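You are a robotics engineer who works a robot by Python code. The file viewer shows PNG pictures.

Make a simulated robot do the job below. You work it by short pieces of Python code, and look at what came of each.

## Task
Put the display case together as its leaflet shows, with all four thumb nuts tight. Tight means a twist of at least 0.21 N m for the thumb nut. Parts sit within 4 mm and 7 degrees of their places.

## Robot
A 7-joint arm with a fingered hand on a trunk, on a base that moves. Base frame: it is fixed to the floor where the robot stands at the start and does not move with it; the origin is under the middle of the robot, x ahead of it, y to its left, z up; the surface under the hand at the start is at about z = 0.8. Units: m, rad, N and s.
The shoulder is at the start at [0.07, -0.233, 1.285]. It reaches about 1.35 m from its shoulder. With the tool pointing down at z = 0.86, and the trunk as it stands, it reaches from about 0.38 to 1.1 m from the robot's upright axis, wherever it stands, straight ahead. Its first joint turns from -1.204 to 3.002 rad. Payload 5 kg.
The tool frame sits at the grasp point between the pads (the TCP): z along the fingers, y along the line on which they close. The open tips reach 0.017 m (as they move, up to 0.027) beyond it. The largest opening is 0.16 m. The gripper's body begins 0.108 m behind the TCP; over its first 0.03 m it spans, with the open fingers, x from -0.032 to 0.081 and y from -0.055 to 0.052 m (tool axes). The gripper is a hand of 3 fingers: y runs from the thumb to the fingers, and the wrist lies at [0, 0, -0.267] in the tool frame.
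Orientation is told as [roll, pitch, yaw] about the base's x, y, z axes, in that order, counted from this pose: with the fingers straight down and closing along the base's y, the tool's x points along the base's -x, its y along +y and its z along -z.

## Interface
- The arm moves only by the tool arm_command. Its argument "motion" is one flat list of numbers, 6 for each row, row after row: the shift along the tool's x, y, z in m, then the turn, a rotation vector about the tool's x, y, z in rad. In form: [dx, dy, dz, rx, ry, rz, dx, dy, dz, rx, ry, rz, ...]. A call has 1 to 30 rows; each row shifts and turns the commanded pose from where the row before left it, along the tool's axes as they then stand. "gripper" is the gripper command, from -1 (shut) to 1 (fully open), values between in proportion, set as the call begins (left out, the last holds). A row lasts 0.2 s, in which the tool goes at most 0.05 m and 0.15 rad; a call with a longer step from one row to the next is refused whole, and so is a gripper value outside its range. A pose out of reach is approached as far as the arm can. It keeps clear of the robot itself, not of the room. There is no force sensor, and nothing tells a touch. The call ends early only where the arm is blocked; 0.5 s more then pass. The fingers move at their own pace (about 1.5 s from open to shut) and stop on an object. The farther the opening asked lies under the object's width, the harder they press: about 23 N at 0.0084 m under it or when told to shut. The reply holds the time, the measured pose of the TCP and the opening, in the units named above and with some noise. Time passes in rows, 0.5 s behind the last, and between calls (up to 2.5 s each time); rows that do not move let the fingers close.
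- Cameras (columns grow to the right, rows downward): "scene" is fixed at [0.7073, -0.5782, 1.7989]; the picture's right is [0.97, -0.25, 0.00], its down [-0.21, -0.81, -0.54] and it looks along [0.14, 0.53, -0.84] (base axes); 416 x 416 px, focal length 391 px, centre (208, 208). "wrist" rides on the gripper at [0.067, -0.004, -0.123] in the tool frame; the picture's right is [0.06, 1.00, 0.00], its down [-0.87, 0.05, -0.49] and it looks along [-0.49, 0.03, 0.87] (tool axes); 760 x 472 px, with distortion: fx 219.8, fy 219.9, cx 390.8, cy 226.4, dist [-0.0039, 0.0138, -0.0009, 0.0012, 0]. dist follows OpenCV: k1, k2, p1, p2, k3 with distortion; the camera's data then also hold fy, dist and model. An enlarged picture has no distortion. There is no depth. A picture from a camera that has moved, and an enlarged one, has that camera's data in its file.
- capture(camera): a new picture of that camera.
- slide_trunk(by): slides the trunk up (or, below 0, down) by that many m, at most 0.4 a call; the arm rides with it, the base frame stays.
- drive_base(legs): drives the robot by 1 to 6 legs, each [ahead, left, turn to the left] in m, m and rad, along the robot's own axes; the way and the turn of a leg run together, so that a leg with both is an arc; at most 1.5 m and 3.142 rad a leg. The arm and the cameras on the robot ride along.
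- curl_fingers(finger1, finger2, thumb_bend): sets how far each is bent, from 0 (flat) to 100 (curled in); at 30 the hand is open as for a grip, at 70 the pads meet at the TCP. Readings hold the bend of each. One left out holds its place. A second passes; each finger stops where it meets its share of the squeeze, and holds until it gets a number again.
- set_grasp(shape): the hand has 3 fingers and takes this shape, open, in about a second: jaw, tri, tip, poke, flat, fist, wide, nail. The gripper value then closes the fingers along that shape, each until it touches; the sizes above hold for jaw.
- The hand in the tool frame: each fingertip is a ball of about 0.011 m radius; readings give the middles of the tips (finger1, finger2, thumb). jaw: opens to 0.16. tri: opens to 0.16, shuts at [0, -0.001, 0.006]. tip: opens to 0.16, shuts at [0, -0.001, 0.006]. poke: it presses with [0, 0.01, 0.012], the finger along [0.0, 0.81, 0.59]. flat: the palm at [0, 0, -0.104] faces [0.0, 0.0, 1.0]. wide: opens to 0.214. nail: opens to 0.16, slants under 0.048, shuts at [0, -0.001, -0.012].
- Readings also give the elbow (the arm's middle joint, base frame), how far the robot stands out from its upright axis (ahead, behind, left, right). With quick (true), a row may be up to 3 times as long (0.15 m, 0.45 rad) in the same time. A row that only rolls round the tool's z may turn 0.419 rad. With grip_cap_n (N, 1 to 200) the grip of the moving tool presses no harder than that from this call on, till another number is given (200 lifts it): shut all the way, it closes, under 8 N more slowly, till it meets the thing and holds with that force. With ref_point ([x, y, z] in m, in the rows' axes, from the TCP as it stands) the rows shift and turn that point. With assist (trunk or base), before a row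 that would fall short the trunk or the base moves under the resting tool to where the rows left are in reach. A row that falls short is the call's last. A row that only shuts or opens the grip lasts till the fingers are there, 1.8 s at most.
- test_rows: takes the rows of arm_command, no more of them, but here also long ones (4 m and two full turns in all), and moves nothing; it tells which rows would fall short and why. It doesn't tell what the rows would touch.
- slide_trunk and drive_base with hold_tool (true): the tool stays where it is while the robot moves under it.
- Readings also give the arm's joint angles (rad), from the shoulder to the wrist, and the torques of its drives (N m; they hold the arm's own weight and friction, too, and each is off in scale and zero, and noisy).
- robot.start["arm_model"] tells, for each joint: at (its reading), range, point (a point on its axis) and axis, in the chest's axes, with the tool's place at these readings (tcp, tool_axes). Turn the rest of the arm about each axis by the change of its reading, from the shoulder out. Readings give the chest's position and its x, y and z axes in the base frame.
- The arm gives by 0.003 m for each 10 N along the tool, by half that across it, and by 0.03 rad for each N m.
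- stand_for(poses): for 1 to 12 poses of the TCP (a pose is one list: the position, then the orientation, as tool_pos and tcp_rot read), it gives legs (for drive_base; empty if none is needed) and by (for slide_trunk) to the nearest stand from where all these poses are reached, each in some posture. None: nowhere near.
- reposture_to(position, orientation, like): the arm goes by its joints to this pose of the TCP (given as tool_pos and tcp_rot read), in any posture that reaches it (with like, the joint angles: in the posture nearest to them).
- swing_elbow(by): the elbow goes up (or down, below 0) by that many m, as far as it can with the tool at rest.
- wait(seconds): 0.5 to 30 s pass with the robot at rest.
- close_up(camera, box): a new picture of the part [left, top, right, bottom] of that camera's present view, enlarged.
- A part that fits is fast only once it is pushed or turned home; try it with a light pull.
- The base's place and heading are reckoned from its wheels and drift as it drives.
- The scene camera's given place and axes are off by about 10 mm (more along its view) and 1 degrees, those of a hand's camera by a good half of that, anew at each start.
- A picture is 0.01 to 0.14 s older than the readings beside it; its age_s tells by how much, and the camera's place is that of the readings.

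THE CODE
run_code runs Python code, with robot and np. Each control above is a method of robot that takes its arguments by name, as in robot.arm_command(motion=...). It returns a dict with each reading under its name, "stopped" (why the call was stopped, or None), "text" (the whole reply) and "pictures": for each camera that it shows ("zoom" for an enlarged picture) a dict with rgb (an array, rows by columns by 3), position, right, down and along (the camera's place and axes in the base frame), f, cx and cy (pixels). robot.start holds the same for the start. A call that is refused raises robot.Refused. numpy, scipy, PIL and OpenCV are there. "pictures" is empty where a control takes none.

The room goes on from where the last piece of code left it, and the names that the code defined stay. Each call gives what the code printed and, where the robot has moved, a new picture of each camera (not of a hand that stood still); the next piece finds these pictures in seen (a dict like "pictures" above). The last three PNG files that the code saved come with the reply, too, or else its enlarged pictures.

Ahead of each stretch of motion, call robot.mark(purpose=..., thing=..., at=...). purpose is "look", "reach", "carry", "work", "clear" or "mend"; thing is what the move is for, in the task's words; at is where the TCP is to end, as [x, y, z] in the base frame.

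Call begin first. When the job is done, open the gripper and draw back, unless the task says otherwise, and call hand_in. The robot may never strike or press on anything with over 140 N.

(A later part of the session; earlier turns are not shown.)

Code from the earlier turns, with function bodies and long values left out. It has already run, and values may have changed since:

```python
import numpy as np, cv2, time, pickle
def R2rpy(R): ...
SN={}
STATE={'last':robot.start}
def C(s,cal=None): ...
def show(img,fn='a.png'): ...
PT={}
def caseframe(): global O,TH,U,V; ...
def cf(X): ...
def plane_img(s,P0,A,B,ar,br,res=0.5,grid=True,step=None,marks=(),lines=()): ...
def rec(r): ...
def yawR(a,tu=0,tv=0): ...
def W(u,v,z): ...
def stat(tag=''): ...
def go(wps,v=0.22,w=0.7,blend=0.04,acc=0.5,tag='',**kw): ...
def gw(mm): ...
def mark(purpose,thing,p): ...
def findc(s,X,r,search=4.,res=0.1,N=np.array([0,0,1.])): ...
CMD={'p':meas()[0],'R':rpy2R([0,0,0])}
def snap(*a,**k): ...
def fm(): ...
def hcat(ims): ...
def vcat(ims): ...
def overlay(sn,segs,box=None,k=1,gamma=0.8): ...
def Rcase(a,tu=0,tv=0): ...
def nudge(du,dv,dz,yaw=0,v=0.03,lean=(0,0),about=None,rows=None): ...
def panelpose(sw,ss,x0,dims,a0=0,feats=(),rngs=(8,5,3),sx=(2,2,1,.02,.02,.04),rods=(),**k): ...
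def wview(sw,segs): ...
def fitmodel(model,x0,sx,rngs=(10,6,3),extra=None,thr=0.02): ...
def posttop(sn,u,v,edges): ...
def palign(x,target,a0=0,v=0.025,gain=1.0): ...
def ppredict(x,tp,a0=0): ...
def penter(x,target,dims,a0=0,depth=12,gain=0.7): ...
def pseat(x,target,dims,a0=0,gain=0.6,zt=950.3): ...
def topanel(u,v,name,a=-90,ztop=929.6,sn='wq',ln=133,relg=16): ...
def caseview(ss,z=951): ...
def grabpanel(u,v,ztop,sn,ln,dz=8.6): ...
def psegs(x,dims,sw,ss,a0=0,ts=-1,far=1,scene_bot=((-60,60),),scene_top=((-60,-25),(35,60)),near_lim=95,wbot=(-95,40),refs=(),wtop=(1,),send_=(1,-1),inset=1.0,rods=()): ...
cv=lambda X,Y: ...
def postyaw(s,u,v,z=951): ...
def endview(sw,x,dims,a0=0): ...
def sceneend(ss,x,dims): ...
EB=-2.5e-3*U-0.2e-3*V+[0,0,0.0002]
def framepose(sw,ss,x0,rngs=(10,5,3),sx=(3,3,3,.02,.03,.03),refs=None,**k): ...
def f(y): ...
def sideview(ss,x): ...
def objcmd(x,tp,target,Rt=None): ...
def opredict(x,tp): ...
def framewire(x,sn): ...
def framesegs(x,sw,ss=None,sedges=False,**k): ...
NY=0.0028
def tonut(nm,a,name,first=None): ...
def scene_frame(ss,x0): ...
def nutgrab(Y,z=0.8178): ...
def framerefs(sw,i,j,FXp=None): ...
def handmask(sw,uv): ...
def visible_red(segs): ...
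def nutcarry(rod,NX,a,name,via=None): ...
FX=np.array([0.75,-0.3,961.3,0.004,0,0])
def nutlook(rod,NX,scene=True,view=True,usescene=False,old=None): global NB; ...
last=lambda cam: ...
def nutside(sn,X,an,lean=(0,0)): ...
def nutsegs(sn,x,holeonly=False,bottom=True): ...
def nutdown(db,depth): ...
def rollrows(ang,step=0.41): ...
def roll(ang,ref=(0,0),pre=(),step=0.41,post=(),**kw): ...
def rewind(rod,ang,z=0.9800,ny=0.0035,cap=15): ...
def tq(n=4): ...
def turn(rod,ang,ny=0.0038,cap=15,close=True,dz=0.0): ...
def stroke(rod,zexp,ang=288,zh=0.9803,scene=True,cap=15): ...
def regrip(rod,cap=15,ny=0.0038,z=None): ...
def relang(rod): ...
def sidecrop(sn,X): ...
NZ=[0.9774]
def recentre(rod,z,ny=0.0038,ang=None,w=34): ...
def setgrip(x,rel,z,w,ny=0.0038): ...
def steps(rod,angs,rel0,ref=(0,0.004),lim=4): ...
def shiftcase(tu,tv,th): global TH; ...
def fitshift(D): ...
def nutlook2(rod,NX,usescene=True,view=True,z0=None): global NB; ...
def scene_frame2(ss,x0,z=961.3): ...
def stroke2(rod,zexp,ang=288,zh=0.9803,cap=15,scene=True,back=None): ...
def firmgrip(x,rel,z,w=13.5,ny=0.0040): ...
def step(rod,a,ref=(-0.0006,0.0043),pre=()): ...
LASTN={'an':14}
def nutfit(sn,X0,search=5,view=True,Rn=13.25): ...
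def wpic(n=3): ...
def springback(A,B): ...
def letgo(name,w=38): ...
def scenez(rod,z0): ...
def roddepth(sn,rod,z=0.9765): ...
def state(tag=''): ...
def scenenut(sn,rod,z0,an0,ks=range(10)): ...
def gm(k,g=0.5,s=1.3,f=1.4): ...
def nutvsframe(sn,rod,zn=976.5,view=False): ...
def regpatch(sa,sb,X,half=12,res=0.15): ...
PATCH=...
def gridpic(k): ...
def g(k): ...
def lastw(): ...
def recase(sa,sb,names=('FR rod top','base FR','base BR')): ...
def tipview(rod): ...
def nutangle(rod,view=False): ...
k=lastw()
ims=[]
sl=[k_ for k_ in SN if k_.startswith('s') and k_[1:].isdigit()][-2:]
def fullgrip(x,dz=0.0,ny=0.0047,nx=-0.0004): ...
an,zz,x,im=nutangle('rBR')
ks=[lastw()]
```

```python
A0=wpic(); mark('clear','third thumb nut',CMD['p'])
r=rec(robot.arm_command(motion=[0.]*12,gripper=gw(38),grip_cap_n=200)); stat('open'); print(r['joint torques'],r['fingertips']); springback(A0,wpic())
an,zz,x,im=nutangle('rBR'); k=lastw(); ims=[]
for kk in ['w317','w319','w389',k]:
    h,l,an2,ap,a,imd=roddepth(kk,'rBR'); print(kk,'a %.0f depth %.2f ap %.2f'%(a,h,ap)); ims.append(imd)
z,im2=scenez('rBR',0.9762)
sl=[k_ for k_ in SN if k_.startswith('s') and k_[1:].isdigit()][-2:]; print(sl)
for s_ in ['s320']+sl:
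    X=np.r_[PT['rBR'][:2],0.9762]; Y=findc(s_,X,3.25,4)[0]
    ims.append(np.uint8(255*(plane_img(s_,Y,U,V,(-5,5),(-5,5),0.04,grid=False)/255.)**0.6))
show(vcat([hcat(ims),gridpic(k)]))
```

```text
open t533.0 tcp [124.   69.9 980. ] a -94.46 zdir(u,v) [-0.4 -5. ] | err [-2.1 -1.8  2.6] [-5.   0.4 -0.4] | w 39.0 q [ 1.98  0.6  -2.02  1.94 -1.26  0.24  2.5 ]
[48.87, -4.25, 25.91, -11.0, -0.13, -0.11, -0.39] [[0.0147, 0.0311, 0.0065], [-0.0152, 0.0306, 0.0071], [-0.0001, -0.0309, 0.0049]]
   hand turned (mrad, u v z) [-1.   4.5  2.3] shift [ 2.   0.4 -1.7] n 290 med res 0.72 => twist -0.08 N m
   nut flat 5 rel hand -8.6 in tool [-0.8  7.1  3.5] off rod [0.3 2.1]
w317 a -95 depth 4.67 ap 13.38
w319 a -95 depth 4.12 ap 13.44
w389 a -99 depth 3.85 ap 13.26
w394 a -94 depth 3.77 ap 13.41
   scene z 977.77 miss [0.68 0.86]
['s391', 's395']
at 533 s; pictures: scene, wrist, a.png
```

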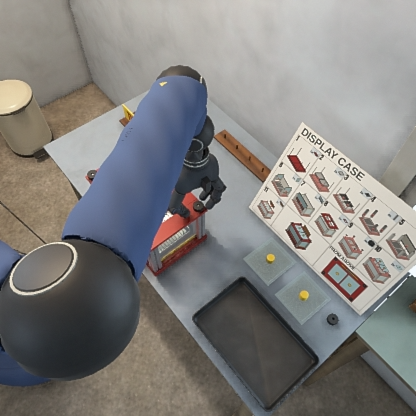

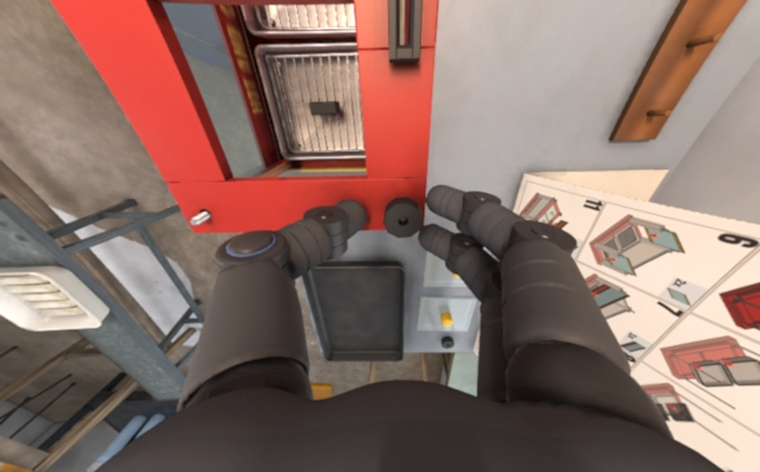

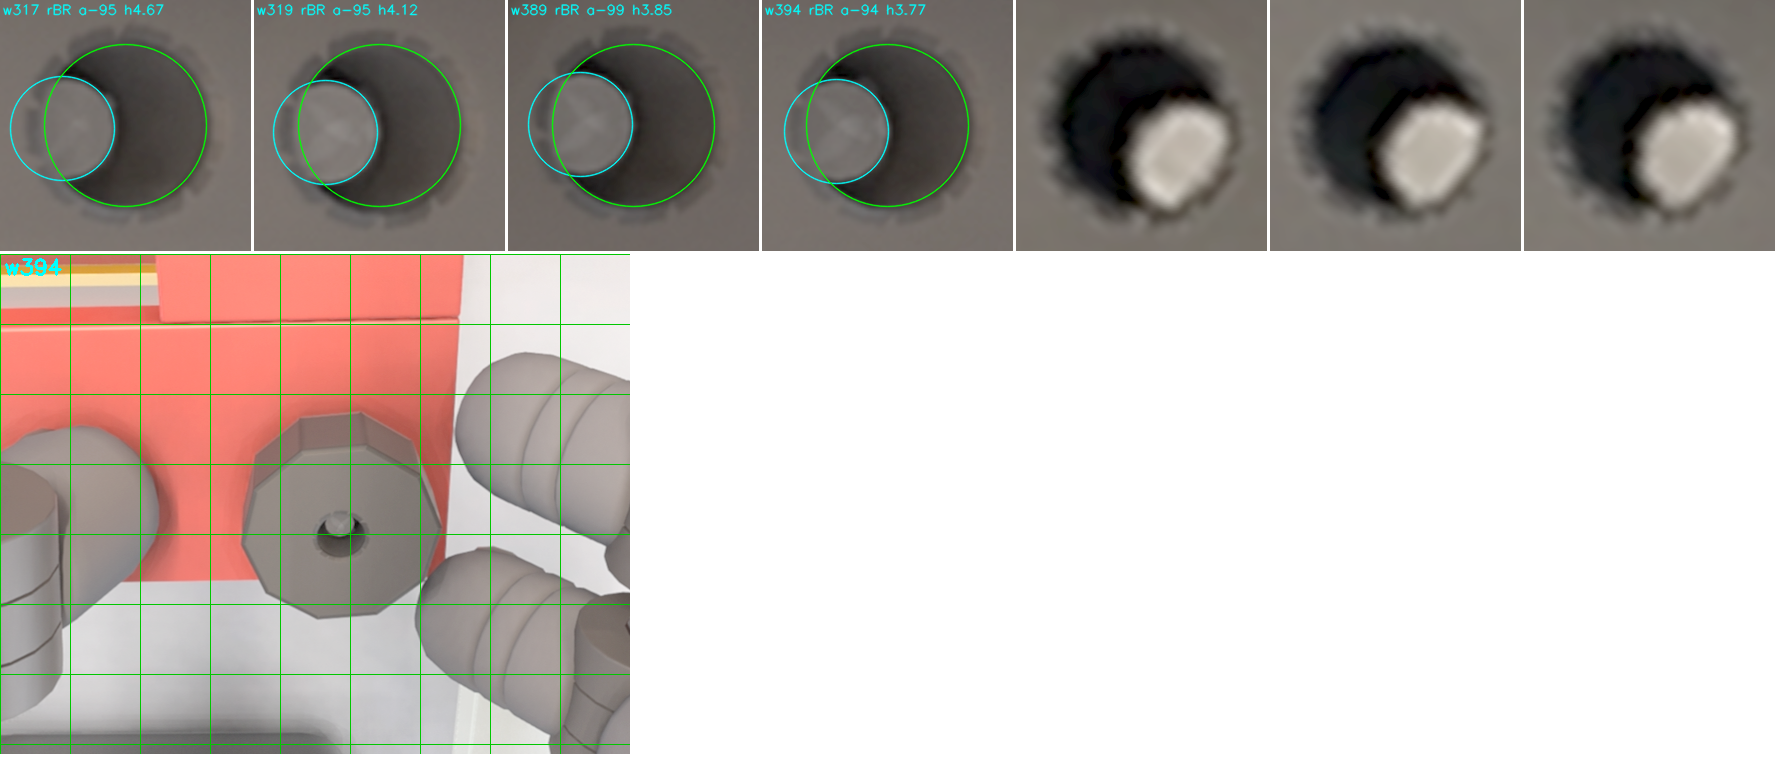

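```python
Y0,an,ap,im=nutfit('s0',PT['n4'],Rn=13.25); print(np.round(cf(Y0)*1e3,1),an)
a=88; Rt=yawR(a); pt=PT['n4']-Rt[:,1]*NY; pt[2]=0.8175; mark('reach','fourth thumb nut',pt); p0=CMD['p']
pm=np.r_[0.5*(p0+pt)[:2],1.02]
r=go([(np.r_[p0[:2],1.015],None),(pm,yawR(0)),(np.r_[(pt-EB)[:2],0.95],Rt),(pt-EB+[0,0,0.032],None,0.18)],v=0.24,w=0.73,blend=[0.015,0.08,0.04],gripper=gw(38),grip_cap_n=7.5)
sw='w%d'%(len(SN)+100); snap(sw,'wrist',(335,150,461,250),S=5)
Yn,an,ap,im=nutfit(sw,PT['n4'],Rn=13.25); p,R=fm(); print(np.round(cf(Yn)*1e3,1),an,'in tool',np.round(R.T@(Yn-p)*1e3,1)); show(im)
```

```text
[524.2 188.1 816.1] 15.0
 t539.0 tcp [525.1 191.1 852.2] a 88.14 zdir(u,v) [ 3.9 -3.1] | err [-1.6  0.2  2.9] [-3.1 -3.9  2.4] | w 38.6 q [ 1.72  0.51 -2.23  0.86 -1.18  0.47 -1.58]
[524.8 188.2 816.1] 15.0 in tool [ 0.1  2.6 35.6]
at 539 s; pictures: scene, wrist, a.png
```

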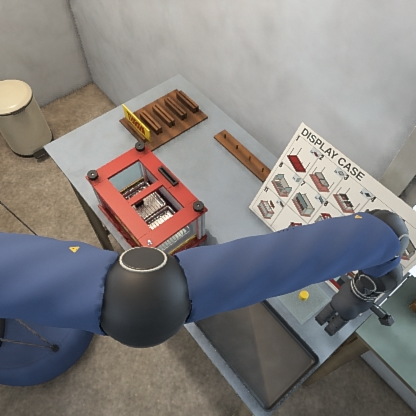

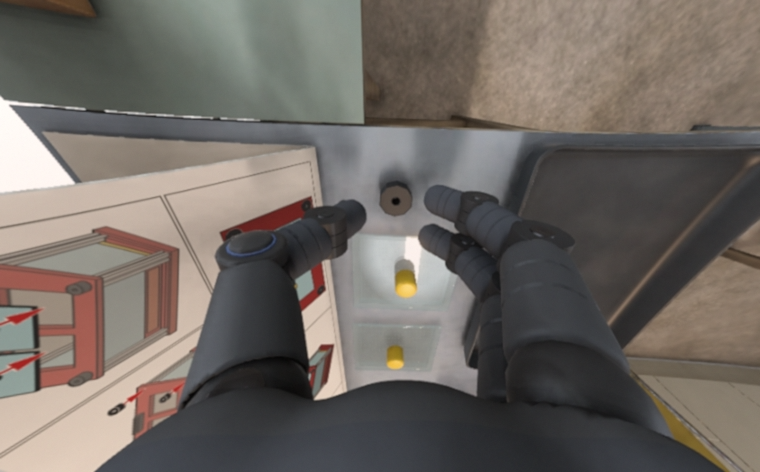

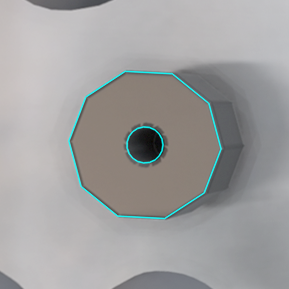

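```python
snap('sN6','scene',(80,140,218,278))
snap('wlid2','wrist',(330,225,480,385),S=5)
NX=nutgrab(Yn); print(STATE['last']['fingertips'])
k=lastw()
show(gridpic(k),'b.png')
for nm,(u,v,z,h) in PATCH.items():
    d,q=regpatch('sN5','sN6',W(u,v,z),h); print('   %-20s'%nm,np.round(d,2),'q %.2f'%q)
show(SN['sN6']['img'],'c.png')
```

```text
t540.3 tcp [524.7 190.6 820.2] a 88.14 zdir(u,v) [ 1.8 -5.1] | err [-2.3 -0.4  4.7] [-5.1 -1.8  2.4] | w 38.6 q [ 1.68  0.5  -2.23  0.83 -1.16  0.46 -1.58]
grip t541.6 tcp [524.3 191.  819.8] a 88.03 zdir(u,v) [ 1.9 -3.1] | err [-2.6 -0.   4.3] [-3.1 -1.9  0.4] | w 20.9 q [ 1.68  0.5  -2.23  0.84 -1.15  0.46 -1.58]
  tips [[15.4, 18.2, 6.1], [-15.0, 20.1, 5.3], [-0.1, -21.1, 5.1]] [66.0, 66.0, 65.0]
[523.7 187.7 816.1] 14.0 in tool [-0.6  3.1  2.7]
[[0.0154, 0.0182, 0.0061], [-0.015, 0.0201, 0.0053], [-0.0001, -0.0211, 0.0051]]
   FR rod top           [1.05 1.41] q 0.97
   frame FR corner      [ 3.9  -2.55] q 0.07
   frame seam front     [1.06 2.53] q 0.91
   win R front corner   [0.64 0.41] q 0.86
   bar front            [-2.39  0.51] q 0.02
   bar back             [-0.62  1.35] q 0.53
   holder L             [2.52 2.81] q 0.12
   base FR              [-2.99 -3.61] q 0.95
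   base BR              [-0.11  1.64] q 0.91
   rack R handle        [0.37 0.08] q 0.98
at 542 s; pictures: scene, wrist, a.png, b.png, c.png
```

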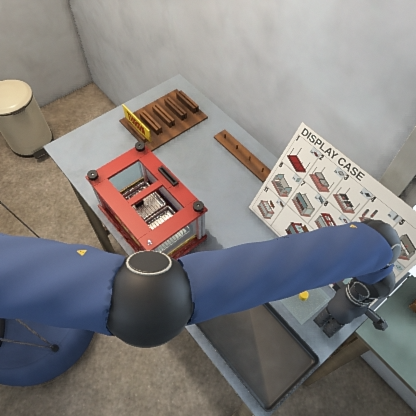

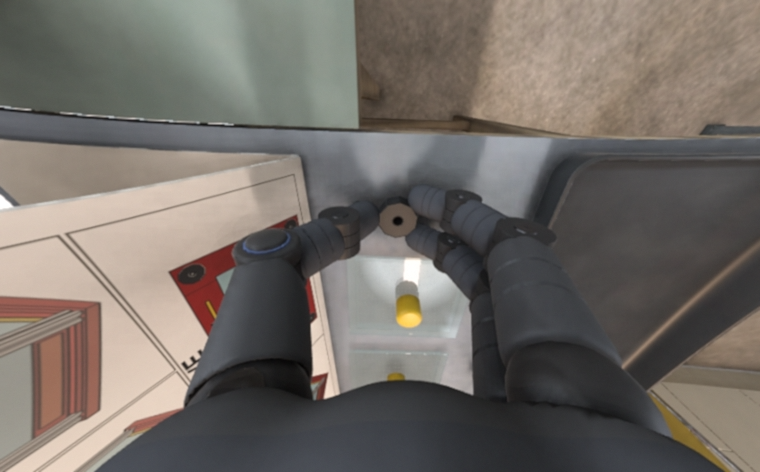

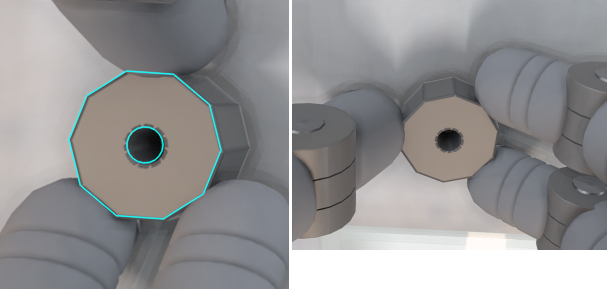

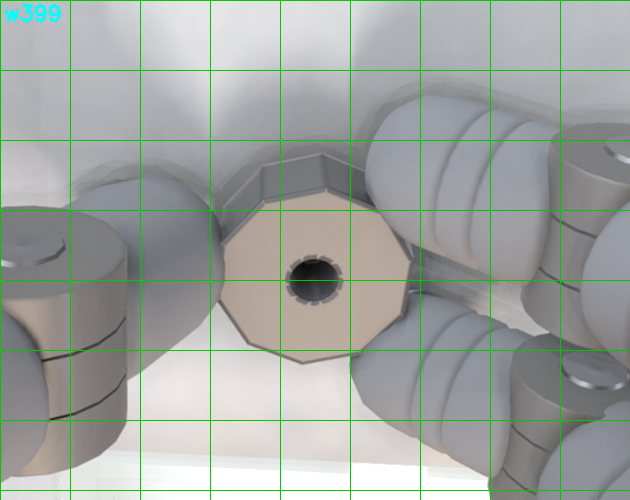

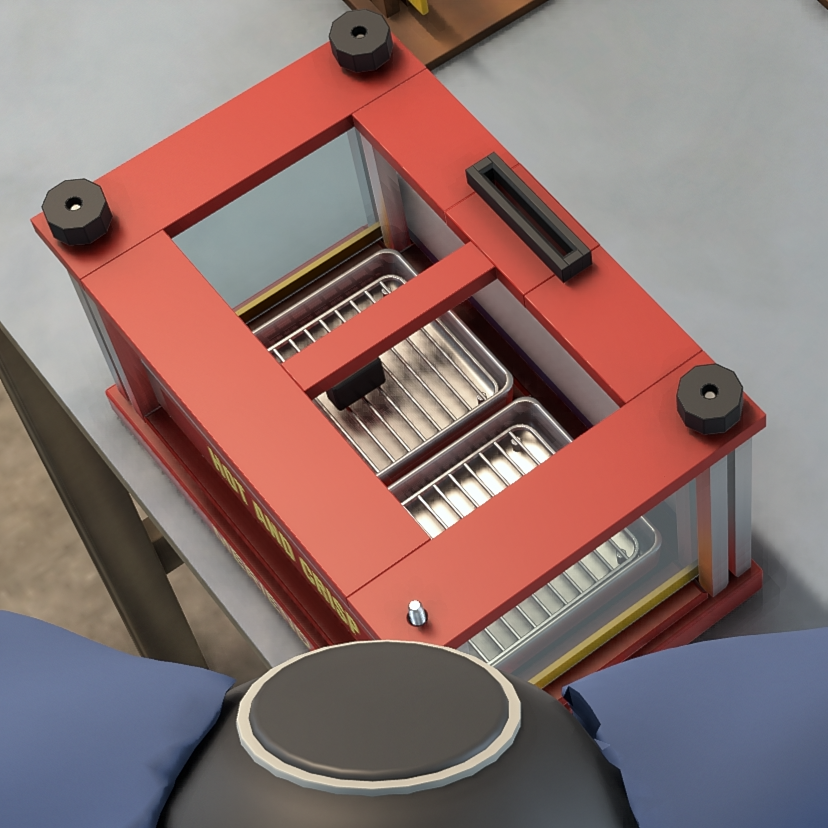

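```python
D={'rFR':np.array(findc('sN6',PT['rFR'],2.25,4)[3])-np.array([0.05,-0.08]),
   'rBL':np.array(findc('sN6',np.r_[PT['rBL'][:2],0.9769],3.25,4)[3])}
print(D)
A_=[];b_=[]
for (u,v),d in [((125,-75),D['rFR']),((-125,75),D['rBL']),((145,95),np.array([-0.11,1.64])+[0.1,-0.05])]: A_+=[[1,0,-v],[0,1,u]]; b_+=list(d)
x=np.linalg.lstsq(np.array(A_,float),np.array(b_),rcond=None)[0]; print(x,np.round(np.array(A_)@x-b_,2)); shiftcase(*x)
print(np.degrees(TH),O,findc('sN6',PT['rFR'],2.25,4)[3])
ims=[]
for rod,an in [('rBL',7),('rFL',0),('rBR',5)]:
    X=np.r_[PT[rod][:2],0.9765]; Y,im,q,d=findc('sN6',X,3.25,4); c=C('sN6'); dd=Y-c['pos']; dh=dd[:2]; t=((X-c['pos'])[:2]@dh)/(dh@dh); Z=c['pos']+t*dd
    Y2,an2,ap,im2=nutfit('sN6',X,3); xx,sd,m=scenenut('sN6',rod,Z[2]*1e3+0.3,an2)
    print(rod,'findc z %.2f'%(Z[2]*1e3),np.round(cf(Z)[:2]*1e3-cf(X)[:2]*1e3,2),'fit z %.2f lat %.2f an %.1f'%(xx[0],xx[1],np.degrees(xx[2]))); ims.append(im2)
FX[:],segs=scene_frame2('sN6',FX); show(hcat(ims+[overlay('sN6',segs,(0,0,828,828),k=0.6,gamma=0.8)]))
```

```text
{'rFR': array([1.1334, 1.4059]), 'rBL': array([-0.0111, -0.5665])}
[0.6147 0.4375 0.0077] [ 0.06 -0.01  0.05  0.04 -0.11 -0.04]
25.975779618503164 [ 0.7004 -0.0008  0.    ] (np.float64(-0.005690714716910961), np.float64(-0.0756993442773819))
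rBL findc z 976.91 [-0.03 -0.06] fit z 977.12 lat -0.09 an 8.2
rFL findc z 976.34 [-0.02 -0.09] fit z 976.77 lat -0.03 an 3.1
rBR findc z 976.31 [-0.02 -0.02] fit z 976.79 lat -0.00 an 3.7
frame [-0.02  0.27] -2.3 0.5340203488635636
at 542 s; pictures: a.png
```

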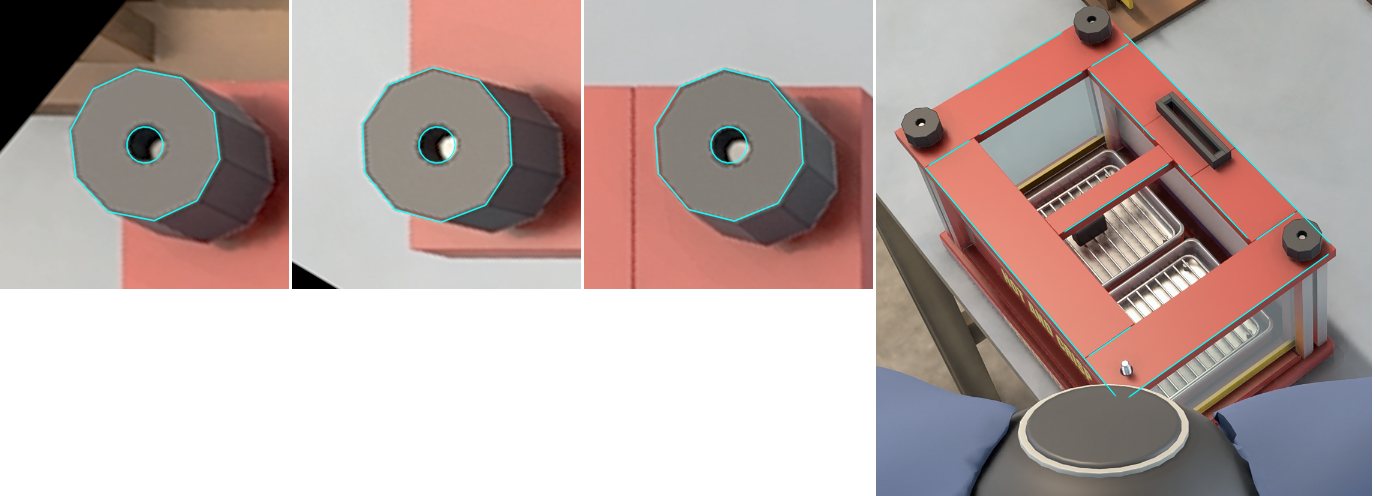

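```python
Rt=yawR(183); pt=PT['rFR']+[0,0,0.016+0.006]-Rt@NX; mark('carry','fourth thumb nut',pt-[0,0,0.008]); p0=CMD['p']
r=go([(p0+[0,0,0.05],None,0.12),(np.r_[0.75*p0[:2]+0.25*pt[:2],pt[2]+0.016],yawR(120)),(pt-EB+[0,0,0.016],Rt),(pt-EB-[0,0,0.001],None,0.05)],v=0.22,w=0.73,blend=[0.02,0.05,0.008]); print(r['fingertips'])
xn,db,tp=nutlook2('rFR',NX,usescene=False)
print('nut in tool',np.round(tp[1].T@(W(*xn[:3])-tp[0])*1e3,1))
```

```text
t546.1 tcp [124.  -74.4 998.2] a -177.01 zdir(u,v) [-6.  -0.3] | err [-0.4  0.1  2. ] [-0.3  6.  -0.1] | w 20.5 q [ 2.18  0.76 -2.17  2.27 -1.18  0.22 -2.22]
[[0.0154, 0.0182, 0.0061], [-0.015, 0.0201, 0.0053], [-0.0001, -0.0211, 0.0051]]
nut top [126.46 -75.37 996.11] flat 0.3 lean [21. 18.] sd [15.  9.] d [-0.3  0.6  0.3 -0.5 -0.1 -0.5] | bottom-rod [ 1.09 -0.67  7.33] nref 10
nut in tool [-0.   3.3  2.7]
at 546 s; pictures: scene, wrist, a.png
```

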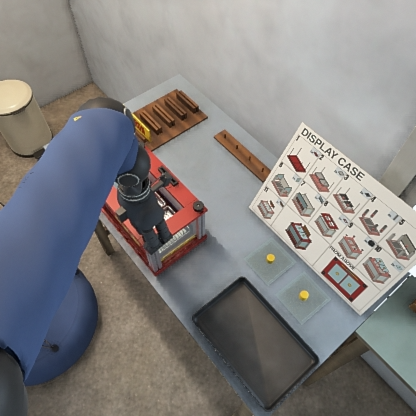

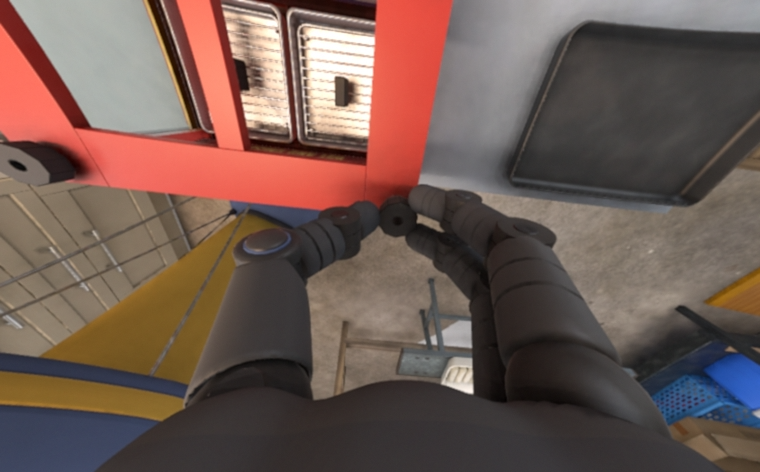

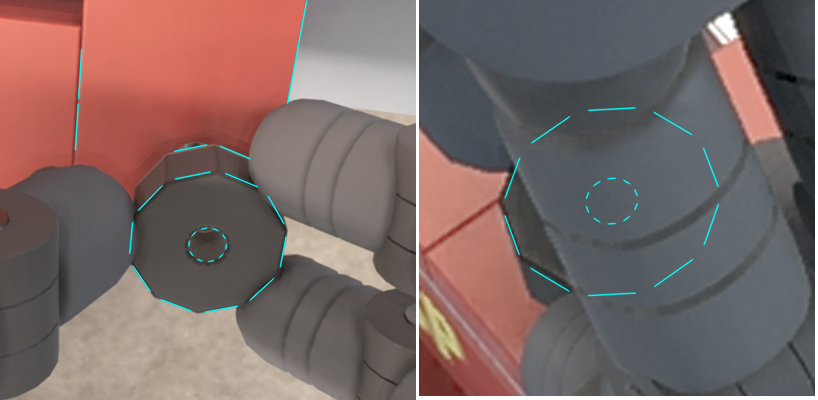

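```python
def framerefs(sw,i,j,FXp=None):
    x=FX; T=W(*x[:3]); R=Rcase(*x[3:6]); P=lambda a,b,z=0:T+R@np.array([a*i,b*j,z])*1e-3
    return [(sw,P(a,91.5),P(a+10,91.5),2) for a in range(30,140,10)]+[(sw,P(141.5,b),P(141.5,b+10),2) for b in range(-20,90,10)]+[(sw,P(100,b),P(100,b+10),2) for b in (54,65,78)]+[(sw,P(a,50),P(a+10,50),2) for a in range(45,95,10)]
xn,db,tp=nutlook2('rFR',NX,usescene=False); show(cv2.imread('a.png')[...,::-1],'b.png')
nudge(-db[0],-db[1],2.3-db[2],v=0.02)
xn,db,tp=nutlook2('rFR',NX,usescene=False)
```

```text
nut top [126.44 -75.54 995.99] flat -0.0 lean [16. 14.] sd [15.  9.] d [-0.3  0.7  0.5 -0.5 -0.  -0.3] | bottom-rod [ 1.16 -0.77  7.21] nref 15
 t546.9 tcp [121.7 -73.7 993.7] a -177.01 zdir(u,v) [-6.  -0.3] | err [-1.5 -0.1  2.4] [-0.3  6.  -0.1] | w 20.5 q [ 2.17  0.75 -2.17  2.28 -1.18  0.22 -2.21]
nut top [124.39 -75.69 990.92] flat 0.3 lean [11. 10.] sd [15.  9.] d [ 0.1  0.6  0.4 -0.5  0.2 -0.3] | bottom-rod [-0.8  -0.85  2.14] nref 14
at 547 s; pictures: scene, wrist, b.png, a.png
```

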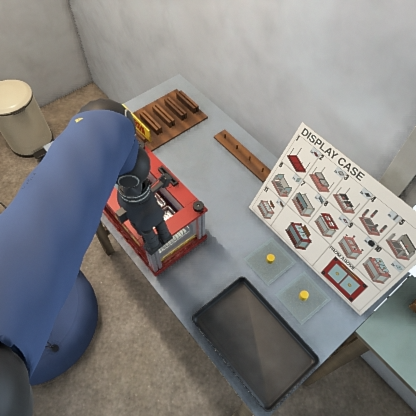

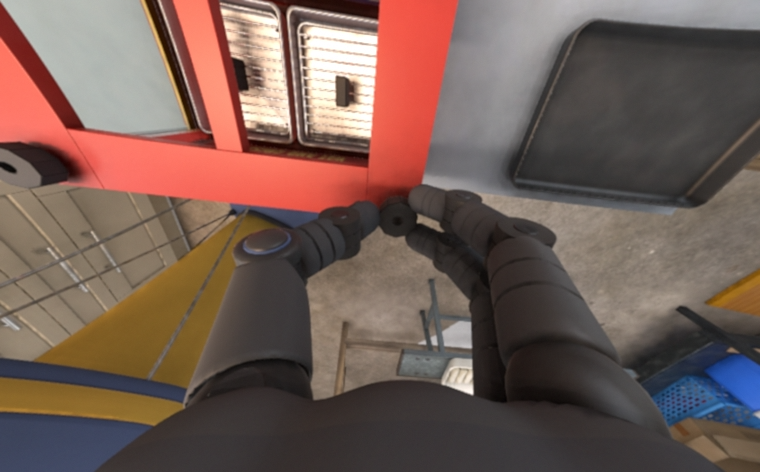

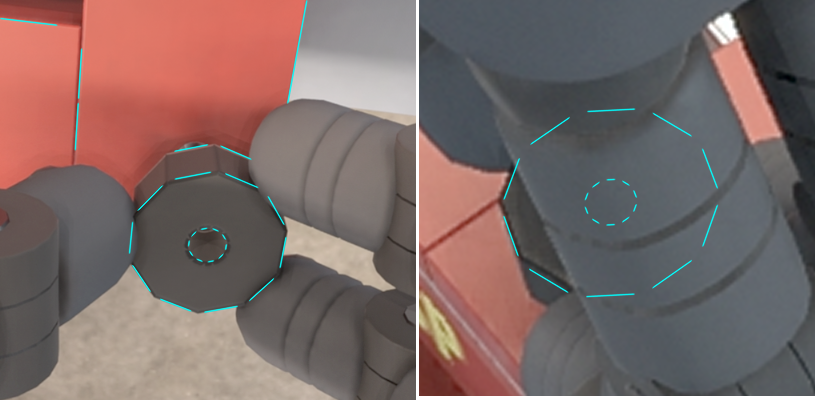

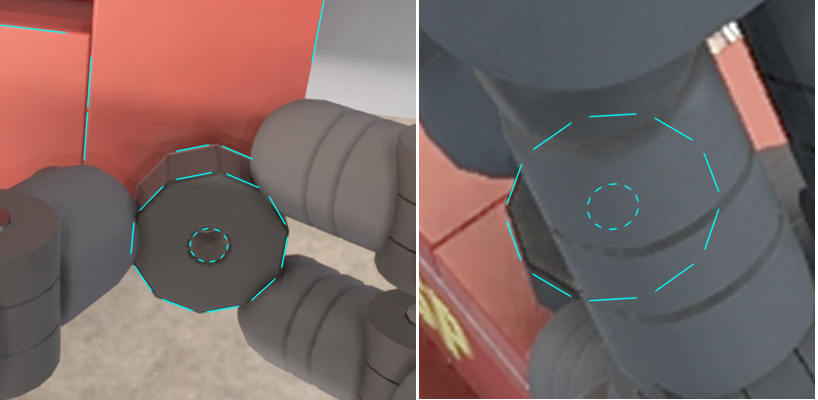

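```python
nutdown(np.array([-0.6,-0.6,2.2]),4.8)
xn,db,tp=nutlook2('rFR',NX,usescene=False)
print('nut in tool',np.round(tp[1].T@(W(*xn[:3])-tp[0])*1e3,1))
```

```text
down t548.5 tcp [121.7 -73.2 986.1] a -177.01 zdir(u,v) [-6.  -0.3] | err [-2.1 -0.1  1.8] [-0.3  6.  -0.1] | w 20.5 q [ 2.15  0.75 -2.17  2.27 -1.17  0.2  -2.22]
[40.03, -9.2, 22.56, -10.2, -0.22, -0.19, -0.35] [[0.0154, 0.0182, 0.0061], [-0.015, 0.0201, 0.0053], [-0.0001, -0.0211, 0.0051]]
nut top [125.4  -75.24 983.7 ] flat 0.3 lean [10. 12.] sd [15.  8.] d [-0.4  1.1  0.4 -0.8 -0.2 -0.4] | bottom-rod [ 0.22 -0.43 -5.07] nref 11
nut in tool [-0.1  3.3  2.8]
at 548 s; pictures: scene, wrist, a.png
```

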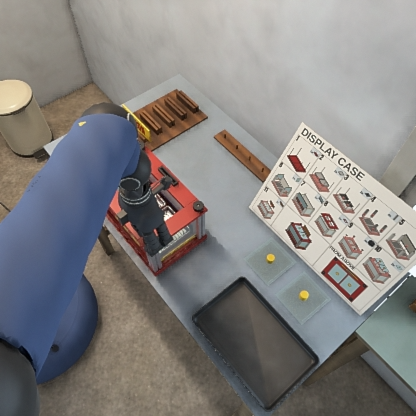

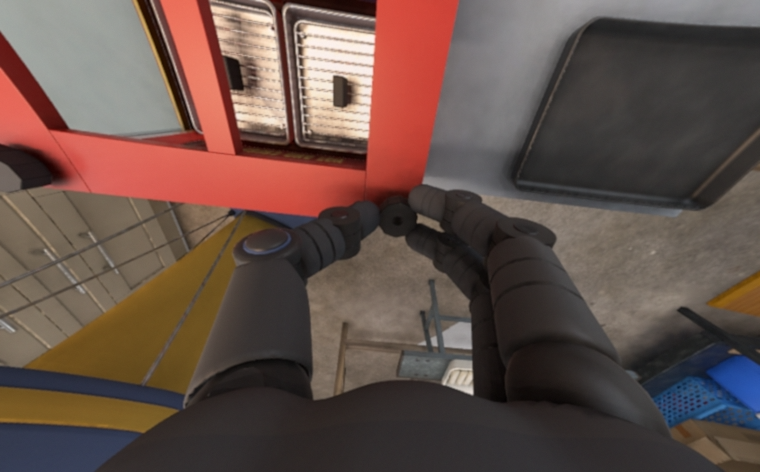

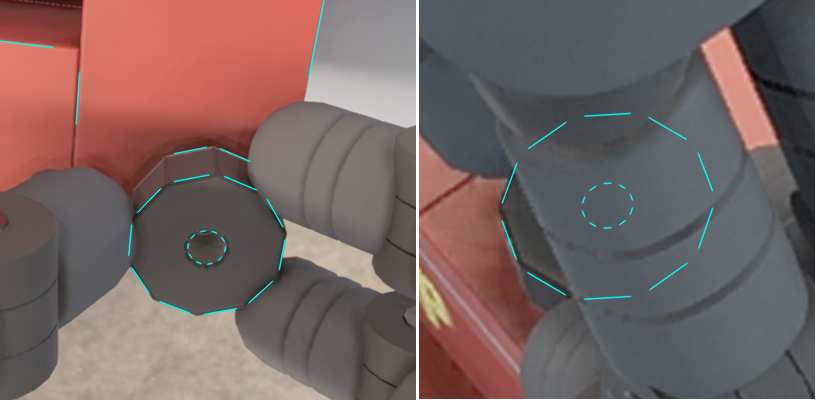

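```python
mark('work','fourth thumb nut',CMD['p']-[0,0,0.006])
r=roll(4.8,(-0.0002,0.0036),pre=[(0,0,0.0023,0,0,0)])
NZ[0]=0.9804
an,z,x,im=nutangle('rFR'); k=lastw(); z,im2=scenez('rFR',0.980); show(hcat([gridpic(k),im2]))
```

```text
roll t551.9 tcp [125.1 -78.  983.4] a -91.87 zdir(u,v) [-1.  1.] | err [-2.  -1.4  1.4] [1.  1.  2.7] | w 18.1 q [ 2.09  0.79 -2.08  2.28 -1.24  0.18  2.57]
   tq [39.98, -9.35, 23.09, -8.84, -1.03, -0.4, -0.18] [[15.4, 18.2, 6.1], [-15.0, 20.1, 5.3], [0.6, -20.2, 5.0]]
   nut flat 16 rel hand -0.2 in tool [0.6 4.4 2.8] off rod [-0.2  0.7]
   scene z 979.74 miss [-0.01 -0.01]
at 552 s; pictures: scene, wrist, a.png
```

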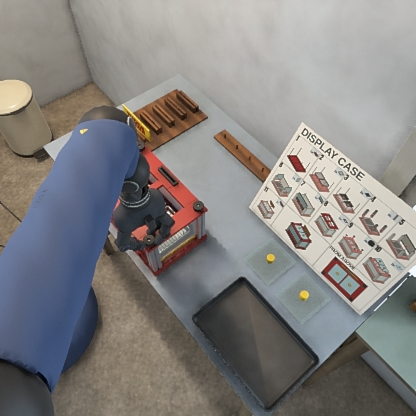

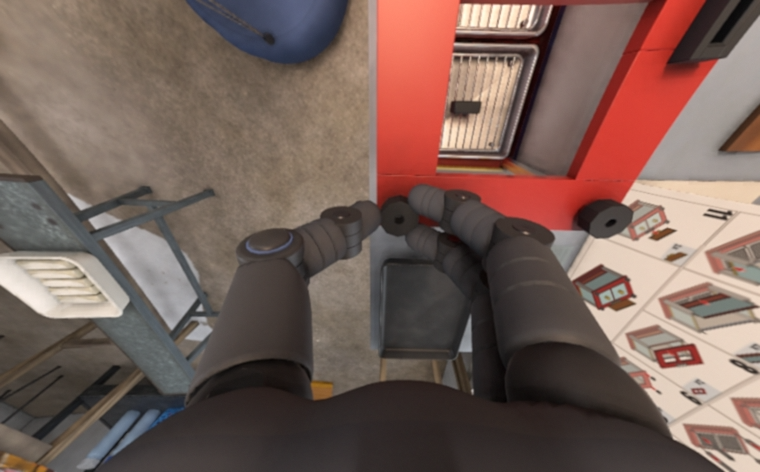

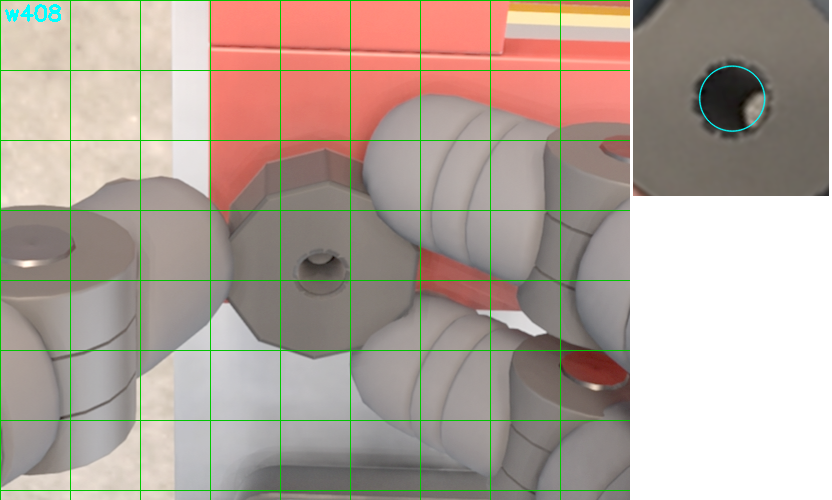

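```python
def turn2(rod,ang,zh,w=14.5,nx=-0.0002,ny=0.0042):
    an,z,x,im=nutangle(rod); p,R=fm(); rel=(an-np.degrees(R2rpy(R)[2]-TH)+18)%36-18
    pre=[(0.8*(x[0]-nx),0.8*(x[1]-ny),float(np.clip(0.7*(p[2]-zh),-0.0012,0.0012)),0,0,-np.radians(np.clip(rel,-8,8)))]+[(0,)*6]*4
    return roll(np.radians(ang+np.clip(rel,-8,8)),(nx,ny),pre=pre,gripper=gw(w),grip_cap_n=200)
def back2(ang,dz=0,nx=-0.0002,ny=0.0042):
    return roll(-np.radians(ang),(nx,ny),pre=[(0,)*6]*2+[(0,0,dz,0,0,0)],gripper=gw(36),grip_cap_n=200)
NZ[0]=0.9801
back2(286,0.0022)
turn2('rFR',286,0.9812)
NZ[0]=0.9793; an,z,x,im=nutangle('rFR'); k=lastw(); z,im2=scenez('rFR',0.979); show(hcat([gridpic(k),im2]))
```

```text
roll t556.9 tcp [121.1 -75.2 982.5] a -165.83 zdir(u,v) [-0.2  1. ] | err [-2.2 -1.9  2.7] [1.  0.2 3.2] | w 35.9 q [ 2.17  0.74 -2.22  2.28 -1.13  0.19 -2.4 ]
   tq [38.49, -9.19, 20.84, -10.37, -0.33, -0.1, -0.34] [[14.8, 27.4, 5.6], [-15.5, 29.4, 6.9], [-0.5, -30.1, 5.6]]
   nut flat 16 rel hand 1.9 in tool [-1.   3.6  2.2] off rod [-0.  -0.8]
roll t561.2 tcp [125.5 -79.6 980.5] a -92.10 zdir(u,v) [-3.1 -1.9] | err [-1.3 -2.1  1.5] [-1.9  3.1 -1.3] | w 19.1 q [ 2.04  0.8  -2.03  2.27 -1.28  0.17  2.57]
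   tq [41.48, -8.15, 24.3, -8.81, -0.47, -0.3, -0.37] [[15.0, 19.8, 5.6], [-14.7, 20.6, 6.5], [0.5, -19.0, 4.5]]
   nut flat -17 rel hand 3.1 in tool [0.1 4.6 1.2] off rod [0.2 0.1]
   scene z 978.86 miss [0. 0.]
at 561 s; pictures: scene, wrist, a.png
```

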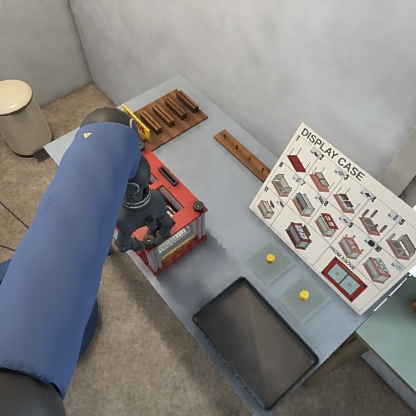

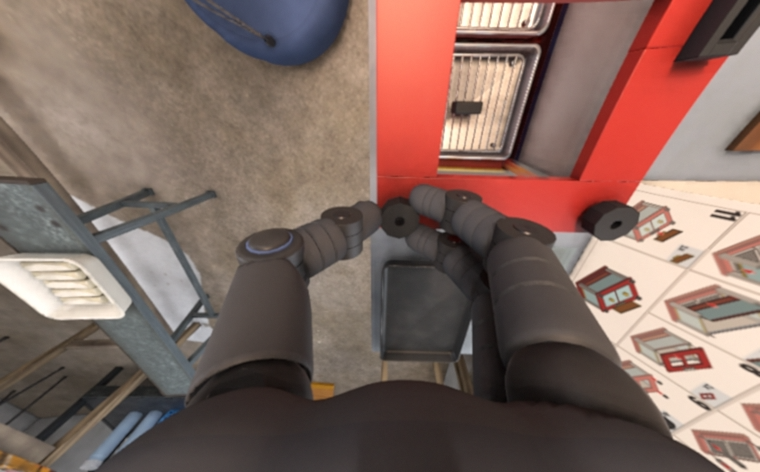

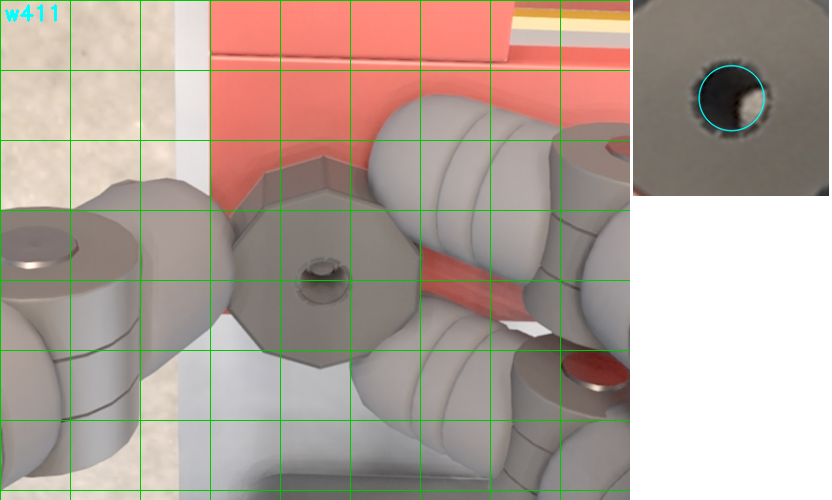

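```python
ims=[]
for zexp,zh in ((0.9785,0.9810),(0.9777,0.9806)):
    back2(288,0.0)
    turn2('rFR',288,zh)
    NZ[0]=zexp; an,z,x,im=nutangle('rFR'); k=lastw(); z,im2=scenez('rFR',zexp-0.0003); print('   depth',roddepth(k,'rFR')[0]); ims+=[gridpic(k),im2]
    if STATE['last']['gripper_width']<0.0165: break
show(hcat(ims))
```

```text
roll t566.0 tcp [121.  -76.3 980.7] a -163.77 zdir(u,v) [0.4 2.2] | err [-2.  -2.1  1.7] [ 2.2 -0.4  4.3] | w 37.2 q [ 2.17  0.74 -2.21  2.28 -1.14  0.19 -2.44]
   tq [40.09, -9.7, 22.09, -9.4, -0.26, -0.53, -0.39] [[15.3, 29.7, 6.2], [-15.0, 29.2, 5.4], [0.4, -30.0, 3.9]]
   nut flat -17 rel hand 2.8 in tool [0.4 4.4 1.5] off rod [0.  0.5]
roll t570.5 tcp [124.4 -78.4 980.4] a -92.04 zdir(u,v) [-3.2 -4.9] | err [-2.4 -1.4  1.2] [-4.9  3.2 -0.3] | w 19.5 q [ 2.03  0.8  -2.03  2.27 -1.29  0.17  2.57]
   tq [41.03, -7.81, 24.44, -9.95, -1.03, -0.83, -0.34] [[14.3, 17.8, 5.8], [-14.8, 19.6, 6.5], [0.1, -20.2, 4.6]]
   nut flat -17 rel hand 3.0 in tool [-0.3  4.2  1.5] off rod [-0.   0.5]
   scene z 978.19 miss [-0.02 -0.04]
   depth 5.424999999999988
roll t575.3 tcp [121.4 -76.4 979.5] a -163.71 zdir(u,v) [0. 0.] | err [-1.6 -2.7  0.3] [0.  0.  5.3] | w 36.3 q [ 2.16  0.74 -2.2   2.28 -1.15  0.19 -2.44]
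   tq [40.67, -10.2, 22.54, -9.87, -0.44, -0.03, -0.38] [[14.9, 29.6, 5.9], [-14.6, 27.2, 5.9], [-0.2, -29.6, 3.5]]
   nut flat -18 rel hand 1.6 in tool [0.3 4.1 1.8] off rod [0.5 0.3]
roll t579.5 tcp [123.4 -78.9 980.9] a -92.04 zdir(u,v) [-2.2 -5.9] | err [-3.1 -2.3  1.5] [-5.9  2.2 -0.3] | w 19.6 q [ 2.04  0.8  -2.04  2.27 -1.28  0.18  2.57]
   tq [40.62, -7.21, 24.59, -9.86, -0.35, -0.77, -0.46] [[15.9, 18.8, 6.0], [-15.5, 21.5, 6.3], [0.7, -19.7, 4.3]]
   nut flat -15 rel hand 5.1 in tool [-1.2  4.5  3.1] off rod [0.5 0.2]
   scene z 977.25 miss [-0.01 -0.02]
   depth 4.649999999999991
at 580 s; pictures: scene, wrist, a.png
```

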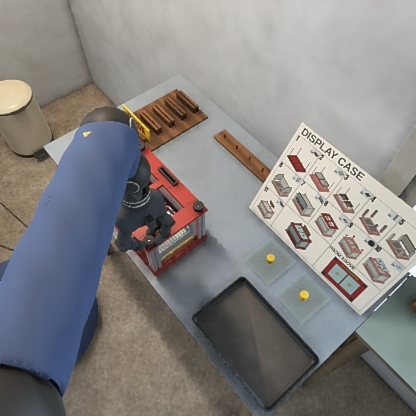

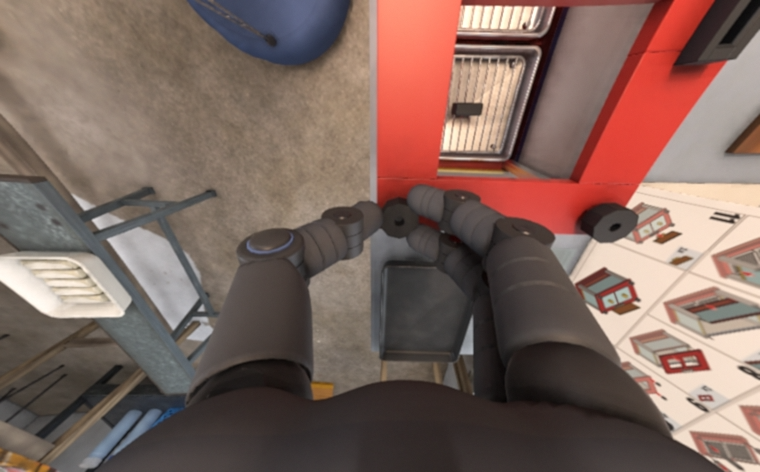

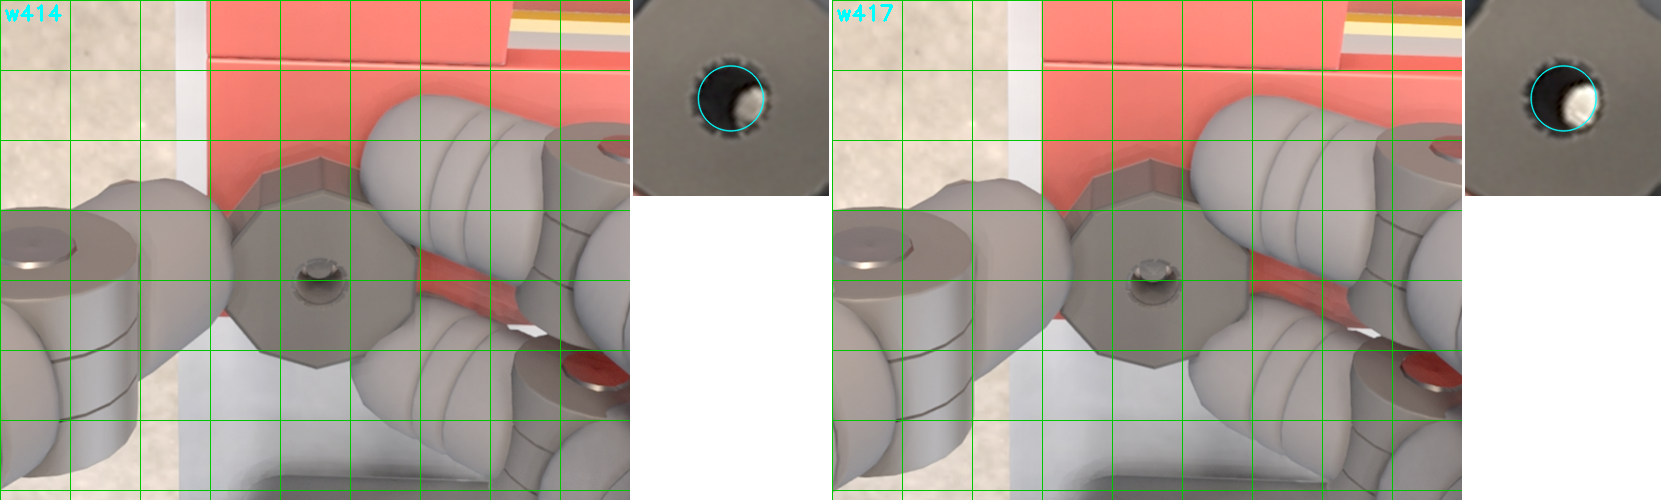

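```python
back2(144+5,0.0006)
turn2('rFR',149,0.9799,w=13.5)
NZ[0]=0.9772; an,z,x,im=nutangle('rFR'); k=lastw(); z,im2=scenez('rFR',0.9769); print('   depth',roddepth(k,'rFR')[0]); ims=[gridpic(k),im2]
rel=(an-np.degrees(R2rpy(fm()[1])[2]-TH)+18)%36-18
if STATE['last']['gripper_width']>0.0175:
    back2(288+np.clip(rel,-5,3),0.0003)
    an,z,x,im=nutangle('rFR'); ims.append(gridpic(lastw())); print(fm()[0][2])
show(hcat(ims))
```

```text
roll t583.1 tcp [127.  -71.4 979.5] a 57.10 zdir(u,v) [-4.3 -6.7] | err [-2.4 -2.4  0.7] [-6.7  4.4  2.1] | w 35.2 q [ 2.09  0.78 -2.11  2.26 -1.22  0.19 -0.04]
   tq [38.93, -8.77, 22.1, -9.07, -0.34, -0.34, -0.38] [[14.5, 28.4, 6.3], [-15.3, 28.1, 5.5], [0.6, -29.7, 4.9]]
   nut flat -15 rel hand -0.0 in tool [0.2 4.7 2.1] off rod [ 0.3 -0.2]
roll t587.3 tcp [124.5 -78.8 979.9] a -91.98 zdir(u,v) [ 2.9 -4.1] | err [-2.1 -1.7  1.1] [-4.1 -2.9  0.7] | w 19.0 q [ 2.04  0.8  -2.03  2.27 -1.29  0.17  2.58]
   tq [41.35, -10.38, 27.52, -8.16, 0.95, 0.32, -0.26] [[15.5, 19.8, 6.4], [-14.6, 20.2, 6.0], [-0.5, -19.6, 3.8]]
   nut flat -18 rel hand 2.0 in tool [0.2 5.  2.9] off rod [-0.1  0.2]
   scene z 976.78 miss [-0.01 -0.03]
   depth 4.2249999999999925
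roll t592.2 tcp [120.2 -75.4 980.8] a -161.94 zdir(u,v) [-2.6 -5. ] | err [-2.7 -1.4  2.3] [-5.   2.6  0.7] | w 36.6 q [ 2.17  0.74 -2.21  2.28 -1.14  0.2  -2.47]
   tq [41.18, -8.66, 22.17, -9.29, -0.33, -0.11, -0.44] [[14.8, 27.8, 5.5], [-14.5, 29.3, 5.6], [0.5, -30.3, 4.5]]
   nut flat 17 rel hand -1.0 in tool [-0.   5.2  4. ] off rod [0.2 1. ]
0.9812445515010583
at 592 s; pictures: scene, wrist, a.png
```

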